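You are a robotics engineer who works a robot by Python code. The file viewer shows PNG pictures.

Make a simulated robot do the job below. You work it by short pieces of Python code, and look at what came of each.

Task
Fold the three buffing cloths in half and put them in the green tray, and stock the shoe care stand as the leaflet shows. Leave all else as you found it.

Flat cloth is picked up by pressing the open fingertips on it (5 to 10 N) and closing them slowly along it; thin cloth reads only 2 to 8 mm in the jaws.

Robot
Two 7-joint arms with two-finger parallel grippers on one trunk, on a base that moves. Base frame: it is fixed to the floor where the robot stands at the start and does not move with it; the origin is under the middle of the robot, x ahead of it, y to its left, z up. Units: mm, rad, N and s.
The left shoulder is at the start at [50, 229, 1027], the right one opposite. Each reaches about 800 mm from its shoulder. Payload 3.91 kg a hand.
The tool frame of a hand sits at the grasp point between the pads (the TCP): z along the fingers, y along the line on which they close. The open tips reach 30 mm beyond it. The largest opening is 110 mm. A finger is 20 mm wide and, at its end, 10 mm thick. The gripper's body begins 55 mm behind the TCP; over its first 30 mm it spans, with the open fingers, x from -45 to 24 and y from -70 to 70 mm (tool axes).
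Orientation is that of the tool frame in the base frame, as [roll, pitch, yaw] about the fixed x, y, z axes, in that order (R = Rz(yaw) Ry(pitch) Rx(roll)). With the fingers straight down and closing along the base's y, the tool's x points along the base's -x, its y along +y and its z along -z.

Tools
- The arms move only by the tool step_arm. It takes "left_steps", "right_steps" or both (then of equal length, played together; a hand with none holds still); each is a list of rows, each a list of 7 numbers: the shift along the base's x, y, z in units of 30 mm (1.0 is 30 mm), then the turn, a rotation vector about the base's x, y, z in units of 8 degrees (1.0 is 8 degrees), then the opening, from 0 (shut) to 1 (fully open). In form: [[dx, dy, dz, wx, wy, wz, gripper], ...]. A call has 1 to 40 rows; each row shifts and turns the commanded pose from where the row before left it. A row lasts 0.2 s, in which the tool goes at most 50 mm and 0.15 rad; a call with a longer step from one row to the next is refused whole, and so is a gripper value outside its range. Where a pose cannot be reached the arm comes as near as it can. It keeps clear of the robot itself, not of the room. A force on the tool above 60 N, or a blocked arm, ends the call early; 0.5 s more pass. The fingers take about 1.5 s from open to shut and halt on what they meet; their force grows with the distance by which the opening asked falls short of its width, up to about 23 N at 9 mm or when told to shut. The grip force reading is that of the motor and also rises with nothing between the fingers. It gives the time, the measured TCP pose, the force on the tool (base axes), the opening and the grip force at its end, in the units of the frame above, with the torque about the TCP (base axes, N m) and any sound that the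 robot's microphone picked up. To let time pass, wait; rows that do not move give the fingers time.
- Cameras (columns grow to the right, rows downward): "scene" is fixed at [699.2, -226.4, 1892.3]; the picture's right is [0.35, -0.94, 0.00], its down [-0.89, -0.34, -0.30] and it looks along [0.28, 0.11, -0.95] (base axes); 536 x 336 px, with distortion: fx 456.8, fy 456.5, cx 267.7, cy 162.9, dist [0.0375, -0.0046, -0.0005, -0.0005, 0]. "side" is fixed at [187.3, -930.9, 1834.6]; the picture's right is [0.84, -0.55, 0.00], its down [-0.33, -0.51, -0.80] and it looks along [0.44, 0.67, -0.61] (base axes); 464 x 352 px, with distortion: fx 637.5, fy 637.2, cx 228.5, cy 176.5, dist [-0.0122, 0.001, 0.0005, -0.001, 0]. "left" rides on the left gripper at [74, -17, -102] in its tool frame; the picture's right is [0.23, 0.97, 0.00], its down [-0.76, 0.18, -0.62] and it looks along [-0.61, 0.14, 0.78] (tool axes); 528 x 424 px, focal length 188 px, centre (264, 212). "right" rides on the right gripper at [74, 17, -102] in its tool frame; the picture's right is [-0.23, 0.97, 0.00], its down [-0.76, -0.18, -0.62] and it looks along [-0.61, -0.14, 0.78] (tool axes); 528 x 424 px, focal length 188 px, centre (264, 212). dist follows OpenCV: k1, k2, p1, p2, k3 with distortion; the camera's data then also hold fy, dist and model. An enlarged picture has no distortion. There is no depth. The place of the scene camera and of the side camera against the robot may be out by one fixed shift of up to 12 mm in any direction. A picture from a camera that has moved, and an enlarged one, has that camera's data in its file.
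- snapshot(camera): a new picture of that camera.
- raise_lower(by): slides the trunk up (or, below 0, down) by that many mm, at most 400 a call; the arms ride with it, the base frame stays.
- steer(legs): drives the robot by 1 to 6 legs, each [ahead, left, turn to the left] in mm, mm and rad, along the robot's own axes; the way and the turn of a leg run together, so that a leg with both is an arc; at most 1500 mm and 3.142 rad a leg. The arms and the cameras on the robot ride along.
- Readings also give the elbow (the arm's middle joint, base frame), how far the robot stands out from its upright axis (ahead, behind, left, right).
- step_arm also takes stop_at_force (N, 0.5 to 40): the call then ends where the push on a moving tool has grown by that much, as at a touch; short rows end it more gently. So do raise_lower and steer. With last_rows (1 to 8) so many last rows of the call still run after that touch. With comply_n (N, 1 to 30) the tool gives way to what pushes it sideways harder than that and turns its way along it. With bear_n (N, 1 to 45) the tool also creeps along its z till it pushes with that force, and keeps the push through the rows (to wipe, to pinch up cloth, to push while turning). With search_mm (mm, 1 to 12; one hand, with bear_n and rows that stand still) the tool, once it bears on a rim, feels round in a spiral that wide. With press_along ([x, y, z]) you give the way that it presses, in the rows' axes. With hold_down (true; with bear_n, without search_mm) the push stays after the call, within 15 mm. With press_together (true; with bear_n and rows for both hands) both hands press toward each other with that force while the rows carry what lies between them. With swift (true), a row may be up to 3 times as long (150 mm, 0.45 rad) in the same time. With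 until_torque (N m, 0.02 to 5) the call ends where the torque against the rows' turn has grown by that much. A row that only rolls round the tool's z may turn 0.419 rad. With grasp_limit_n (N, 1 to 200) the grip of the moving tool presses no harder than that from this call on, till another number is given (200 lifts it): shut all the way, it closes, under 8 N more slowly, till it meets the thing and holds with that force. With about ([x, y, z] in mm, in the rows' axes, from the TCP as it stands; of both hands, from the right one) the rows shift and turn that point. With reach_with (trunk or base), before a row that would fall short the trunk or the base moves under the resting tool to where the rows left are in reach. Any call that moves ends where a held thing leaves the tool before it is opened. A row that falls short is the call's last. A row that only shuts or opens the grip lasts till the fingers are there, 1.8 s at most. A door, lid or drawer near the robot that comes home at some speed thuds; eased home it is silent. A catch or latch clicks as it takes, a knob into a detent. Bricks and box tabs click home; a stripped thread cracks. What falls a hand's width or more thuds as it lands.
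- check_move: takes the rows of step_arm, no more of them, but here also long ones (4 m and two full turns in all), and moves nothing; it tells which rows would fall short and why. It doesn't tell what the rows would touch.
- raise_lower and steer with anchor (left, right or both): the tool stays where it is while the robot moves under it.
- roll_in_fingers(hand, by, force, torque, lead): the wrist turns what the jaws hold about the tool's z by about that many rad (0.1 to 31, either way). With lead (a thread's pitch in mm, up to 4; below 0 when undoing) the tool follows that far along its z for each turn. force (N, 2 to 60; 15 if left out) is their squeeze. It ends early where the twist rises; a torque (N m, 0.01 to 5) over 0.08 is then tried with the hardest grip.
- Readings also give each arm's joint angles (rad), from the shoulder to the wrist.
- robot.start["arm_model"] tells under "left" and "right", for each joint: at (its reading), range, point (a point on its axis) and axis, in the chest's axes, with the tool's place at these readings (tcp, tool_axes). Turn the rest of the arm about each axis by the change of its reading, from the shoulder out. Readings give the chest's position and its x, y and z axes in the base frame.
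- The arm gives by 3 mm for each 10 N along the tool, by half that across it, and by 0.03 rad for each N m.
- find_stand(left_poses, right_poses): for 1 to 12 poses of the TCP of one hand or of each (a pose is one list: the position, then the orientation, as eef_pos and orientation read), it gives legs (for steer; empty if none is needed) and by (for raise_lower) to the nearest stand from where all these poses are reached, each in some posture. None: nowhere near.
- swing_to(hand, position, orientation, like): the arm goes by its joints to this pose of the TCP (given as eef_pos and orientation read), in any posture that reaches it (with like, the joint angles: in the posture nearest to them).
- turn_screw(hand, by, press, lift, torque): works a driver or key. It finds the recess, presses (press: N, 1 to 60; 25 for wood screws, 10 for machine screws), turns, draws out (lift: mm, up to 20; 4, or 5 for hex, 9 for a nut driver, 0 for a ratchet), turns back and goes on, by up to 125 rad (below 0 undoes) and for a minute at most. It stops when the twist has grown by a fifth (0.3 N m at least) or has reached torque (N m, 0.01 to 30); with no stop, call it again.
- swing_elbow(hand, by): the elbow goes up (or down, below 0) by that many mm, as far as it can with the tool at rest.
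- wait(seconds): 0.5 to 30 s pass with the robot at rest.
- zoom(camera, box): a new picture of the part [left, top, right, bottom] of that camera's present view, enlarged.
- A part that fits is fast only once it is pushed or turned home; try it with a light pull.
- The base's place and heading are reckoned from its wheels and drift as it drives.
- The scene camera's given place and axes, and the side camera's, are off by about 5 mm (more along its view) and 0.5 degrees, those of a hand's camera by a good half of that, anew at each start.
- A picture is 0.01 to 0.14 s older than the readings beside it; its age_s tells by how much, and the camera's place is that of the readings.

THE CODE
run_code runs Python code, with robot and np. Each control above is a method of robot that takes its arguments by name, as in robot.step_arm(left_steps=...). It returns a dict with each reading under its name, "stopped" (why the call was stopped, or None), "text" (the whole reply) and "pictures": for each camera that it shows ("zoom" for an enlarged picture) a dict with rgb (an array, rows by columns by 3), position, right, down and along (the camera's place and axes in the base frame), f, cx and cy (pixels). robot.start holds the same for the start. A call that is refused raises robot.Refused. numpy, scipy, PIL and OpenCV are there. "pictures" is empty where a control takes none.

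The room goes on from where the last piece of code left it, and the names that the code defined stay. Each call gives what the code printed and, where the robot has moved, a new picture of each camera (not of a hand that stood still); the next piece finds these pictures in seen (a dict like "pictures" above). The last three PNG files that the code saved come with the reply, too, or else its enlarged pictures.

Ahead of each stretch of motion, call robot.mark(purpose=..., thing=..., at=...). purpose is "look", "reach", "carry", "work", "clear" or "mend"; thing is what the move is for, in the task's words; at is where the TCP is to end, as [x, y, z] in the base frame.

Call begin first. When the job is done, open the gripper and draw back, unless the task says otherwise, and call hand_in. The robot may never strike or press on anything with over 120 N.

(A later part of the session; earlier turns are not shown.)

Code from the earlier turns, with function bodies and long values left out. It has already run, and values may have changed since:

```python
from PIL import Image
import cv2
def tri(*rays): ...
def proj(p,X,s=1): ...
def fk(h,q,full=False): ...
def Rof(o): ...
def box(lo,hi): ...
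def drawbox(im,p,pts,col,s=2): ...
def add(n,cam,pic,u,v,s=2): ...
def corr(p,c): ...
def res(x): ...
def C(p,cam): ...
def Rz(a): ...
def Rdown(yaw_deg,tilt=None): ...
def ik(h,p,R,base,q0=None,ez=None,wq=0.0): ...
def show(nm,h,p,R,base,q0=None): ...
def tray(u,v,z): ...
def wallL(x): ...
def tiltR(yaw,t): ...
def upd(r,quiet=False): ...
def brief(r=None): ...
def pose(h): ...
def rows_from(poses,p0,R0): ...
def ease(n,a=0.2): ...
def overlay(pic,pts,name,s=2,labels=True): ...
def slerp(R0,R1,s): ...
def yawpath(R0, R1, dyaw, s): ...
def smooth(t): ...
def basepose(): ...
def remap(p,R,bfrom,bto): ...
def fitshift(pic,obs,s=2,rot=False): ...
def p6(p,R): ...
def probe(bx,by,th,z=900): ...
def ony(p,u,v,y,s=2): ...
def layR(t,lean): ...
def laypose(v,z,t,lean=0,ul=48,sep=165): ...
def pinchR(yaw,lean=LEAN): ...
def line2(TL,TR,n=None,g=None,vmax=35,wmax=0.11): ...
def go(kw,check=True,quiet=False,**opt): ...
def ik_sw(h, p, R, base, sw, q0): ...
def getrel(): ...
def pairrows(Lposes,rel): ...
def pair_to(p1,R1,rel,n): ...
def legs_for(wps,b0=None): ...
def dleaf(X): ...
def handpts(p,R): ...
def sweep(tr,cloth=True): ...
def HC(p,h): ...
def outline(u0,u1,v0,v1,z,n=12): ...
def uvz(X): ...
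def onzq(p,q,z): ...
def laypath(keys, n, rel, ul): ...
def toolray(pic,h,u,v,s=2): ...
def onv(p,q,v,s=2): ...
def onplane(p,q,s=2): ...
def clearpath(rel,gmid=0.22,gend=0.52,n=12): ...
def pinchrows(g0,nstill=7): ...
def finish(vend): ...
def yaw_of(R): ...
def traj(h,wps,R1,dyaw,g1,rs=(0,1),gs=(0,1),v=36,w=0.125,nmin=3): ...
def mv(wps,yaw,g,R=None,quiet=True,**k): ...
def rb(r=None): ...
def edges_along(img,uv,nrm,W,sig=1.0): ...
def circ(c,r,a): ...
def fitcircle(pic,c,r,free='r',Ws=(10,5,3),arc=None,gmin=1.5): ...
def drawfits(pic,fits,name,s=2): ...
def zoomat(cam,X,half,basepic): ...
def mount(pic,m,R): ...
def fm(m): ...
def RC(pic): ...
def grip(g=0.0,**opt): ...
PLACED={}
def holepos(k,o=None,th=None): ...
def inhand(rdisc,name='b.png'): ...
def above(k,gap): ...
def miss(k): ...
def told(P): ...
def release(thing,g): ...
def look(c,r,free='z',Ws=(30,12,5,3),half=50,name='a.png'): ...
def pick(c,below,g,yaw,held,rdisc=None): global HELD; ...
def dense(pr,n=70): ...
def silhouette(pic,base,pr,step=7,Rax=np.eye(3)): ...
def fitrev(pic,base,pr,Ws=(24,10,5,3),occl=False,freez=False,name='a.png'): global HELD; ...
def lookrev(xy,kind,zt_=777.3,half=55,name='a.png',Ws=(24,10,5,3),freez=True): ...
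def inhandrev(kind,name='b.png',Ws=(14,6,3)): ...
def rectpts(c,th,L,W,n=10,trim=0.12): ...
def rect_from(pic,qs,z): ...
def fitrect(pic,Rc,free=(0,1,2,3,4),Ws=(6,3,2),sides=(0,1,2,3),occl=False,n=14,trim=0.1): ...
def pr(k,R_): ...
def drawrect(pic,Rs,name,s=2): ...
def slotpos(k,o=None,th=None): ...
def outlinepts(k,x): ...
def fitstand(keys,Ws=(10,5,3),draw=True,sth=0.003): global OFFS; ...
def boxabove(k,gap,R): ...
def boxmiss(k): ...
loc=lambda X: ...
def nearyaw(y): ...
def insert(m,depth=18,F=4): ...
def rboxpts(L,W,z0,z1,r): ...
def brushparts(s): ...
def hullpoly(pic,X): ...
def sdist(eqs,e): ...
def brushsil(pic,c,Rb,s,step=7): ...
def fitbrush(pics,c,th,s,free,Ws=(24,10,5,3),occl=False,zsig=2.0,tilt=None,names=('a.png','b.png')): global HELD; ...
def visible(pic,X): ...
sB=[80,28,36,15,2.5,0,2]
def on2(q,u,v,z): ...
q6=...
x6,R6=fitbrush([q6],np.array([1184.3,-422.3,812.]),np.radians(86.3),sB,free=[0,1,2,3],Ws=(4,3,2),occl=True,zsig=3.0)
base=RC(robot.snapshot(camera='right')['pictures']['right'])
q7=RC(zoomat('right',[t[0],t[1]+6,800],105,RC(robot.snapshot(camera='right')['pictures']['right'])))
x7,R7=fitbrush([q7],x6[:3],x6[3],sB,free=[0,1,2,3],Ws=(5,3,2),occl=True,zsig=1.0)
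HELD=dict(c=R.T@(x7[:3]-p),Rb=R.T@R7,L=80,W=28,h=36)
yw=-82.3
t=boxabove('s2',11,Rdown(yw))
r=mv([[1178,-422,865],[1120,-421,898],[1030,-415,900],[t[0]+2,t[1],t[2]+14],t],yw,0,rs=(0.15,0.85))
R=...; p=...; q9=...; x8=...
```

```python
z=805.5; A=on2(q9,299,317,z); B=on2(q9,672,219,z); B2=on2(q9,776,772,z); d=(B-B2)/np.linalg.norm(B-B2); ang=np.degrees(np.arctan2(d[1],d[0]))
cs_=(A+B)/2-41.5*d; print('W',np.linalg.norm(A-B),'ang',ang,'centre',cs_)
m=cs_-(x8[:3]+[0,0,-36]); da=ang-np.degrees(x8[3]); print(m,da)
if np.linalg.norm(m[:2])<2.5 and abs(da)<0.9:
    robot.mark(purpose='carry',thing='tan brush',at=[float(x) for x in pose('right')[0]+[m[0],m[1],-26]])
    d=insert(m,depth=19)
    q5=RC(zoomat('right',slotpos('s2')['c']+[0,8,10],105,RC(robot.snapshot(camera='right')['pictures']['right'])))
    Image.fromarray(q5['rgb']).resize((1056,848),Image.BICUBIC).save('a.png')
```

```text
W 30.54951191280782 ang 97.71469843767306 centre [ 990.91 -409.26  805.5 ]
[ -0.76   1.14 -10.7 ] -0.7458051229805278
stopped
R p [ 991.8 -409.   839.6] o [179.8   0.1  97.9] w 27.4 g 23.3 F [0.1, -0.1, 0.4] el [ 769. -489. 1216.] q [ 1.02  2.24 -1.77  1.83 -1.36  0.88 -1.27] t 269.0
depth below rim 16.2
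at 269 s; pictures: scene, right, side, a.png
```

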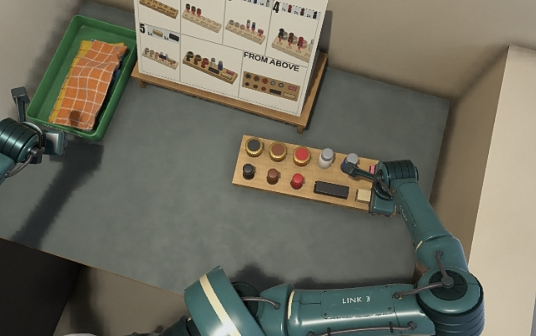

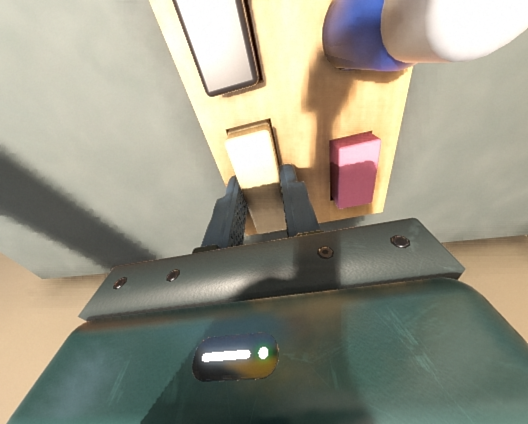

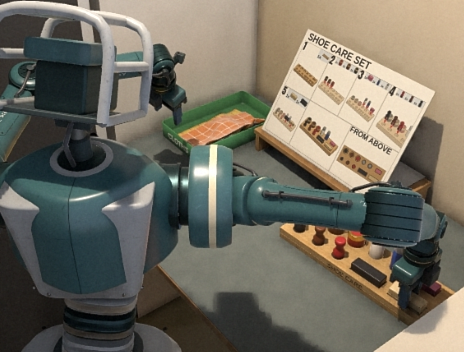

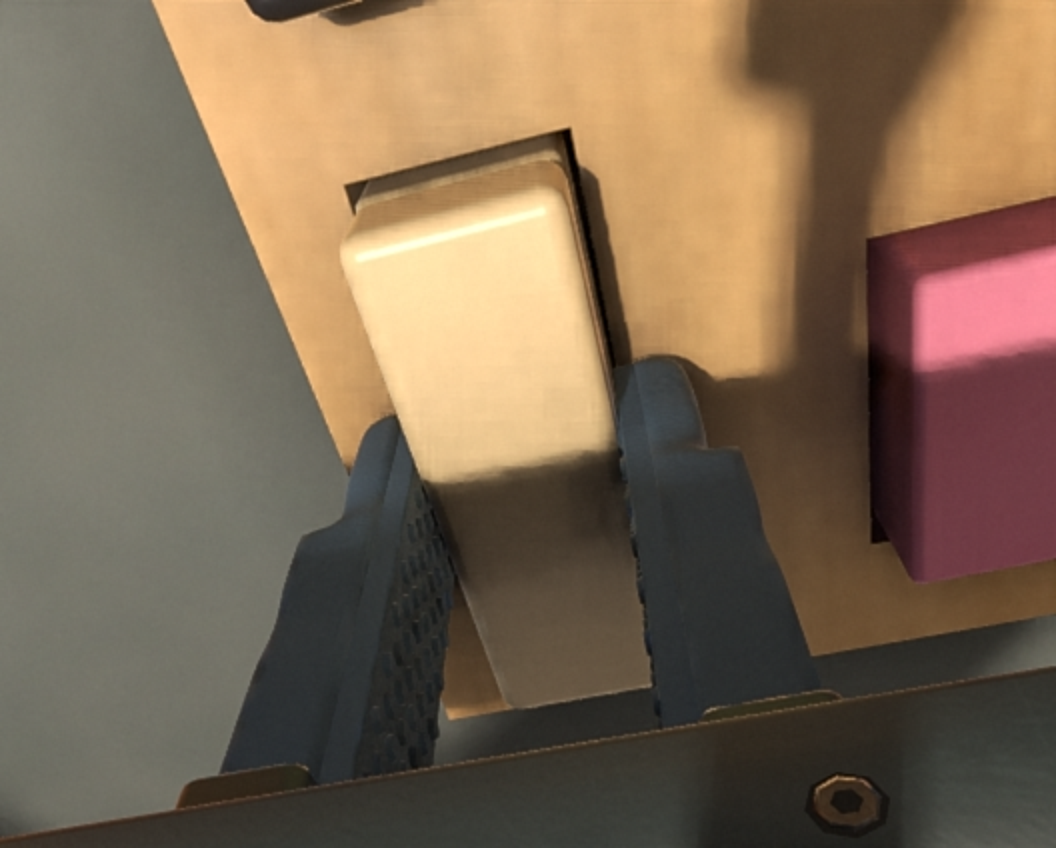

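```python
release('tan brush',0.40); HELD=None; PLACED['s2']=(0,21)
p=pose('right')[0]; e=[885,-375,985]
robot.mark(purpose='clear',thing='shoe care stand',at=[float(x) for x in e])
r=mv([[p[0],p[1],890],[955,-400,950],e],-82.3,1.0,gs=(0.45,1.0))
```

```text
R p [ 990.8 -409.2  839.8] o [179.8   0.1  97.9] w 44.4 g 0.1 F [0.0, 0.0, 0.0] el [ 769. -489. 1217.] q [ 1.02  2.25 -1.77  1.84 -1.36  0.88 -1.27] t 269.6
CHECK: right hand would fall short: row 7 (row 7: joint 2, 6 at its end (1 is at the shoulder); short by 19.0 mm and 0.0 rad; another posture of the arm reaches the last pose; with reach_with the robot looks for a place from which the rows are in reach)
at 270 s; pictures: scene, right, side
```

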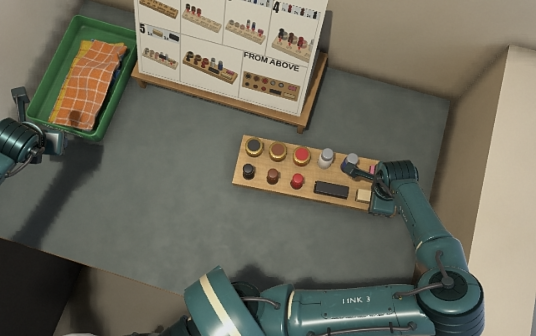

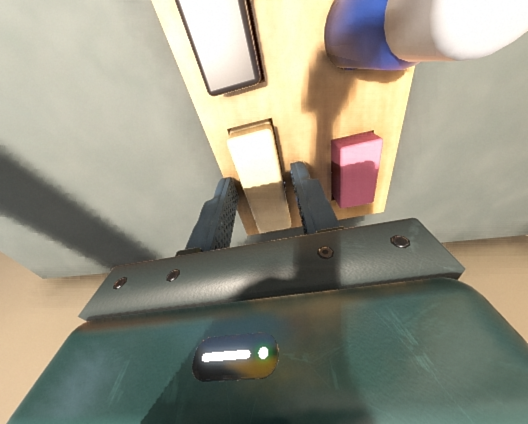

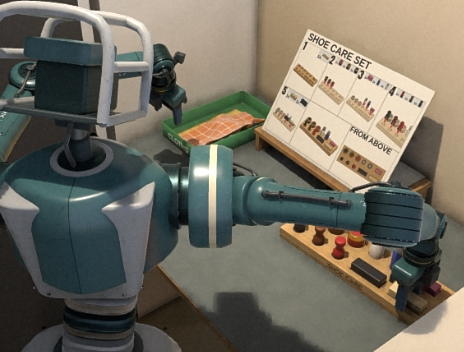

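```python
p=pose('right')[0]
for e in([925,-385,985],[945,-395,990],[965,-400,990],[985,-405,990]):
    wp=[[p[0],p[1],890],[0.6*p[0]+0.4*e[0],0.6*p[1]+0.4*e[1],945],e]
    tx=robot.check_move(**traj('right',wp,Rdown(-82.3),0,1.0,gs=(0.45,1.0)))['text']; print(e,tx)
    if 'every row' in tx: break
robot.mark(purpose='clear',thing='shoe care stand',at=[float(x) for x in e])
r=mv(wp,-82.3,1.0,gs=(0.45,1.0))
```

```text
[925, -385, 985] every row is in reach
R p [ 926.2 -385.3  984.5] o [-179.8   -0.3   97.9] w 109.7 g 0.1 F [0.2, -0.1, -0.3] el [ 661. -526. 1155.] q [ 1.48  2.56 -1.41  2.14 -1.44  1.63 -1.16] t 271.6
at 272 s; pictures: scene, right, side
```

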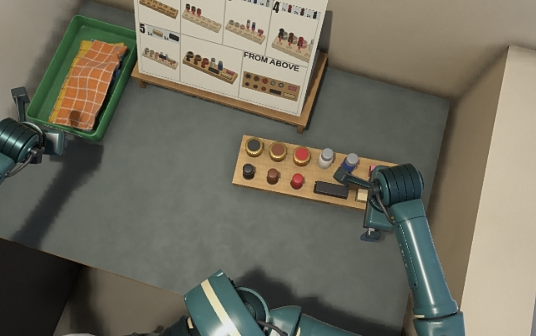

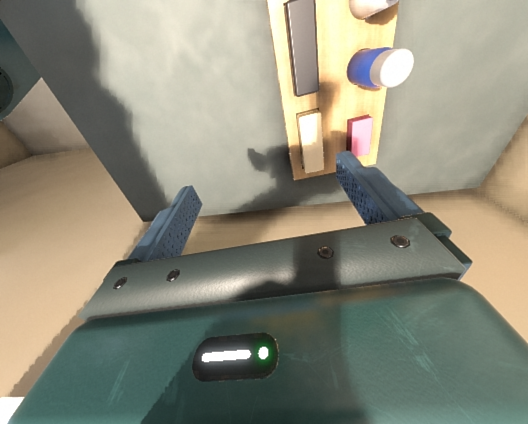

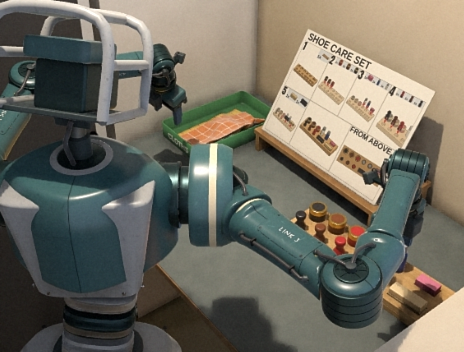

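```python
def Z(cam,box):
    return robot.zoom(camera=cam,box=box)['pictures']['zoom']['rgb']
a=Z('scene',[225,122,410,238]); b=Z('scene',[232,55,312,105]); c_=Z('scene',[10,5,150,150]); d_=Z('side',[150,75,280,174]); e_=Z('side',[270,190,464,337]); f_=Z('right',[240,0,450,190])
def hs(ims,h=520): return np.hstack([cv2.resize(i,(int(i.shape[1]*h/i.shape[0]),h),interpolation=cv2.INTER_CUBIC) for i in ims])
Image.fromarray(hs([a,b])).save('a.png'); Image.fromarray(hs([c_,d_],620)).save('b.png'); Image.fromarray(hs([e_,f_],600)).save('c.png')
```

```text
at 272 s; pictures: a.png, b.png, c.png
```

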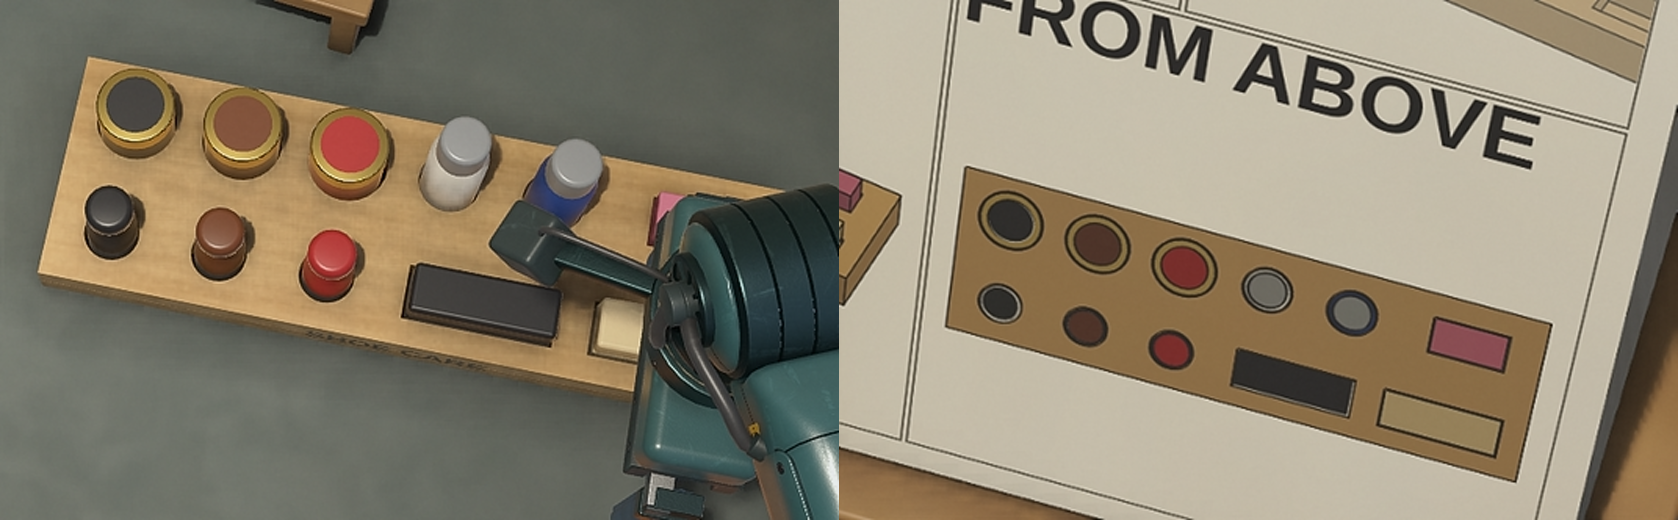

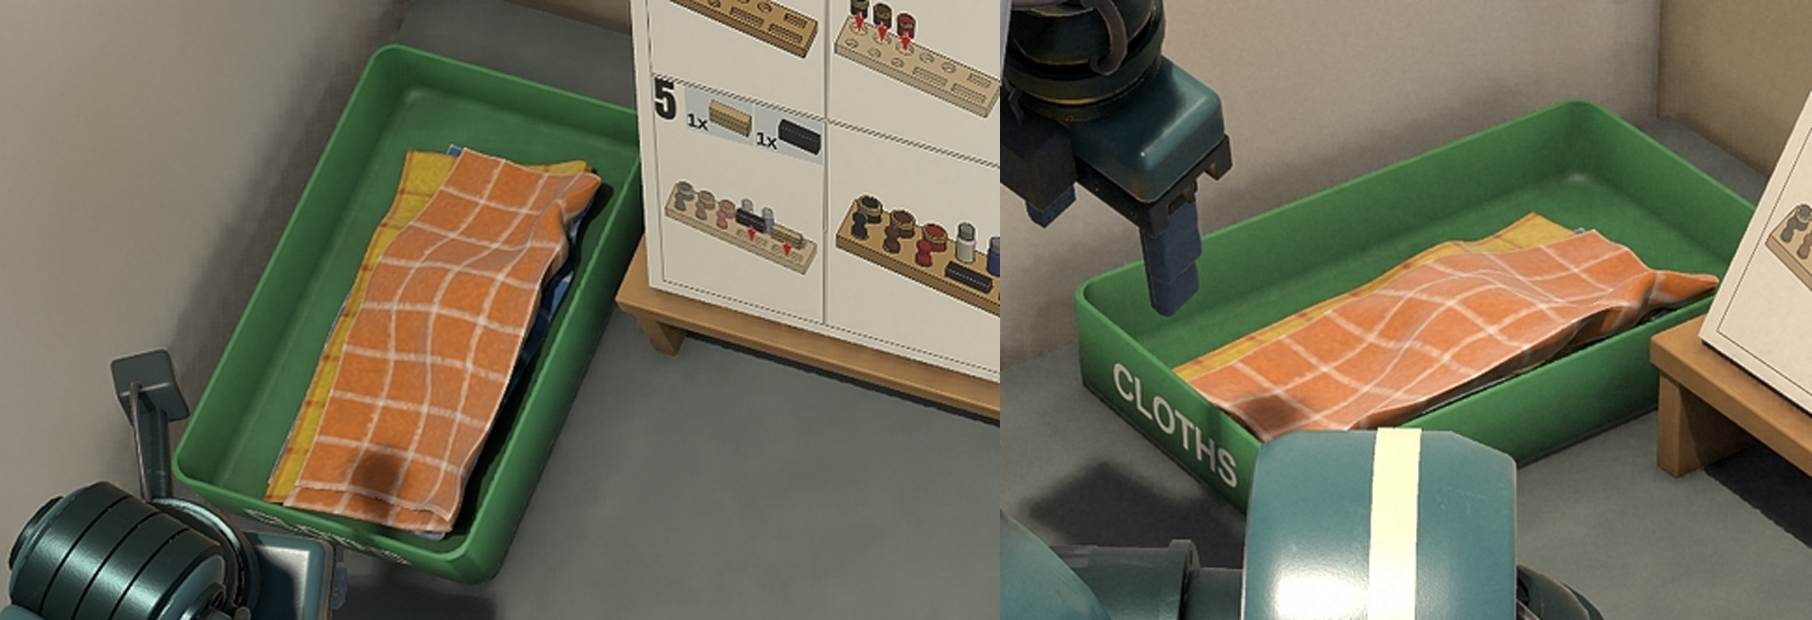

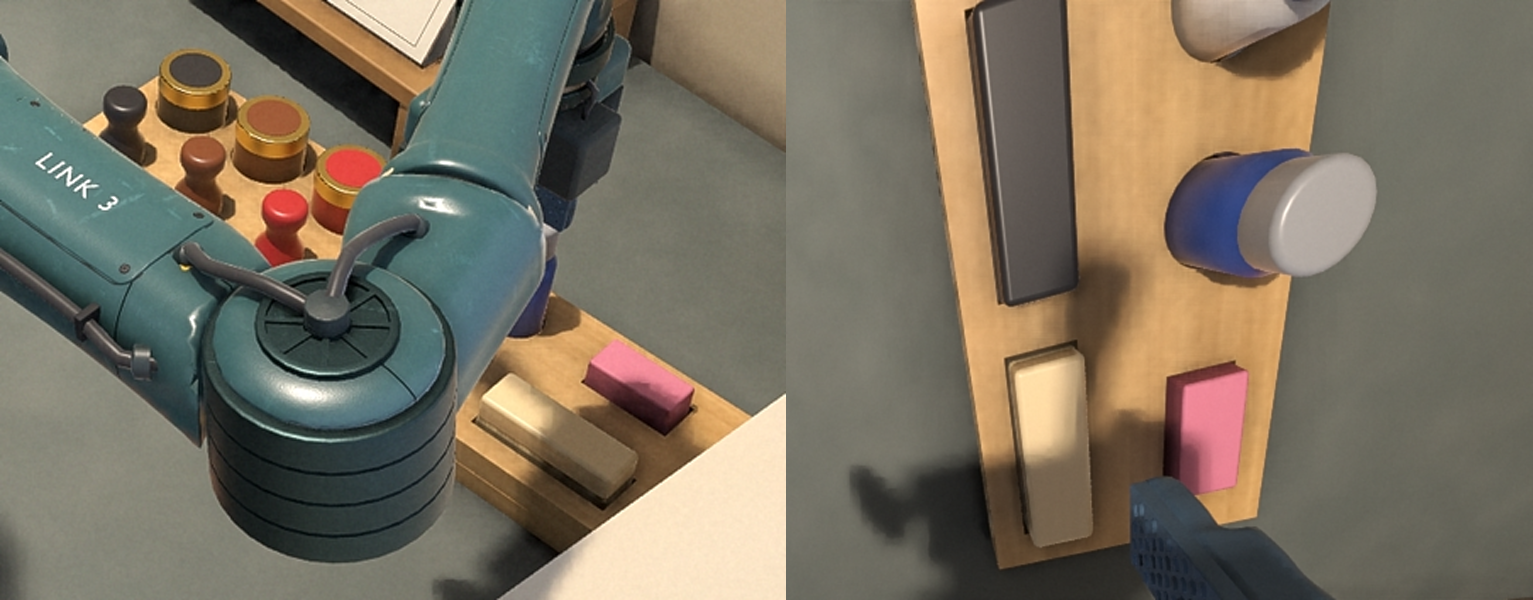

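```python
s0=robot.start['pictures']['scene']['rgb']; s1=robot.snapshot(camera='scene')['pictures']['scene']['rgb']
d0=robot.start['pictures']['side']['rgb']; d1=robot.snapshot(camera='side')['pictures']['side']['rgb']
Image.fromarray(cv2.resize(np.hstack([s0,s1]),None,fx=1.7,fy=1.7,interpolation=cv2.INTER_CUBIC)).save('a.png')
Image.fromarray(cv2.resize((0.5*s0+0.5*s1).astype(np.uint8),None,fx=2.5,fy=2.5,interpolation=cv2.INTER_CUBIC)).save('b.png')
Image.fromarray(cv2.resize(np.hstack([d0,d1]),None,fx=1.7,fy=1.7,interpolation=cv2.INTER_CUBIC)).save('c.png')
```

```text
at 272 s; pictures: a.png, b.png, c.png
```

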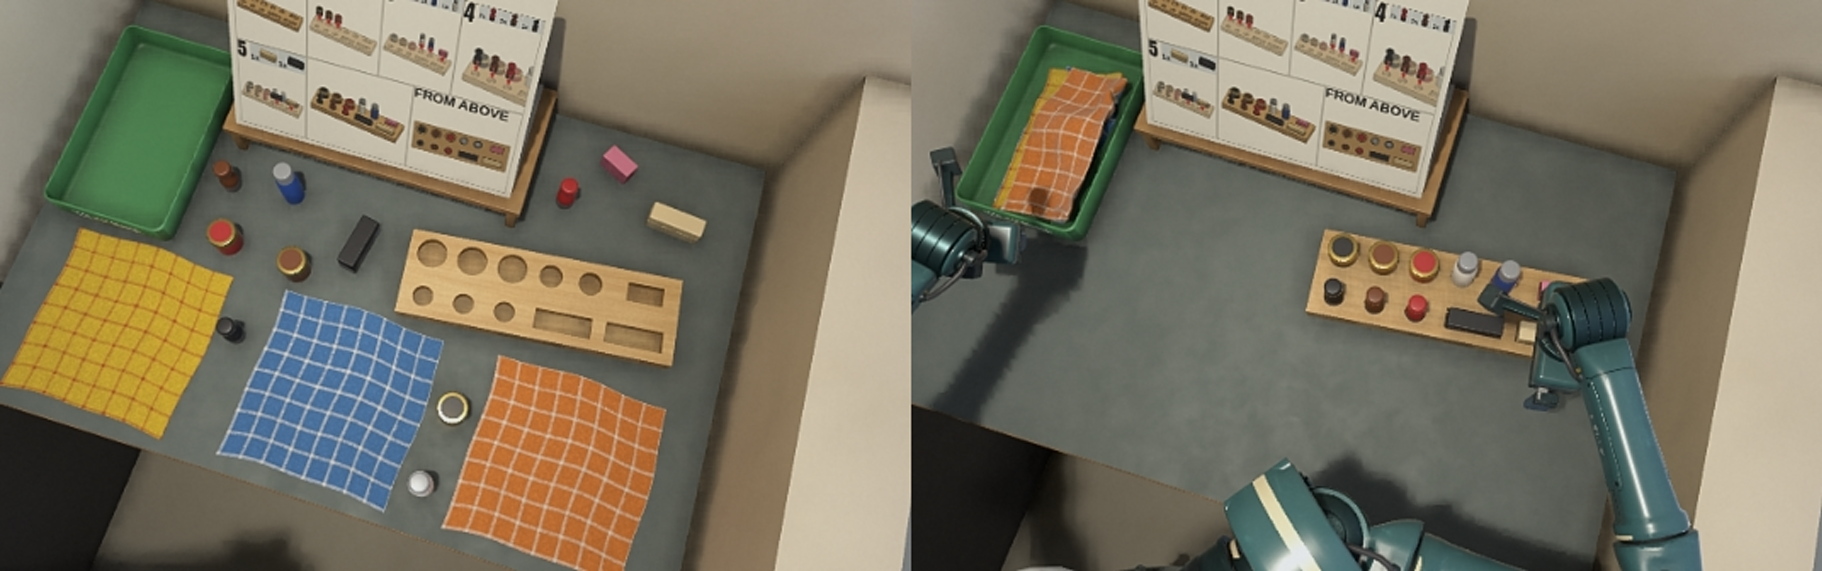

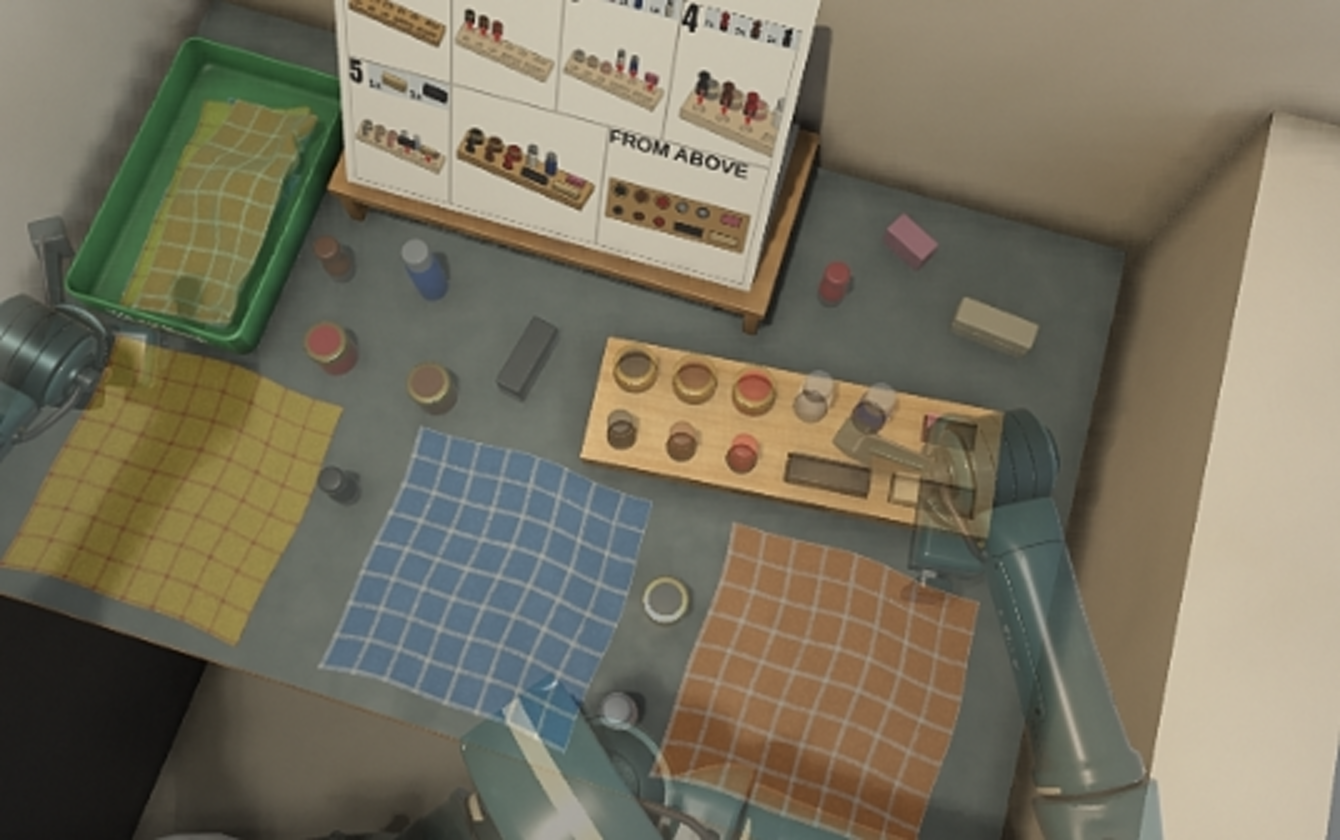

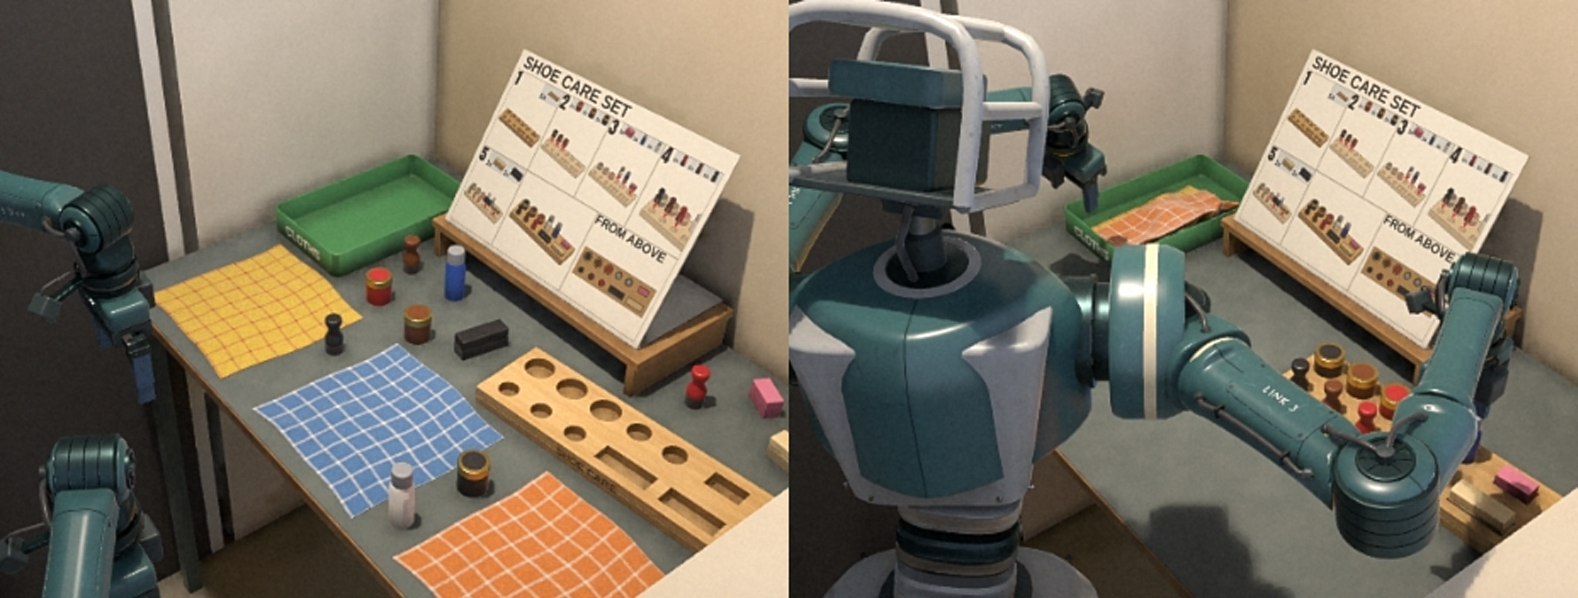

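Request:
hand_in()

```text
Handed in.
```

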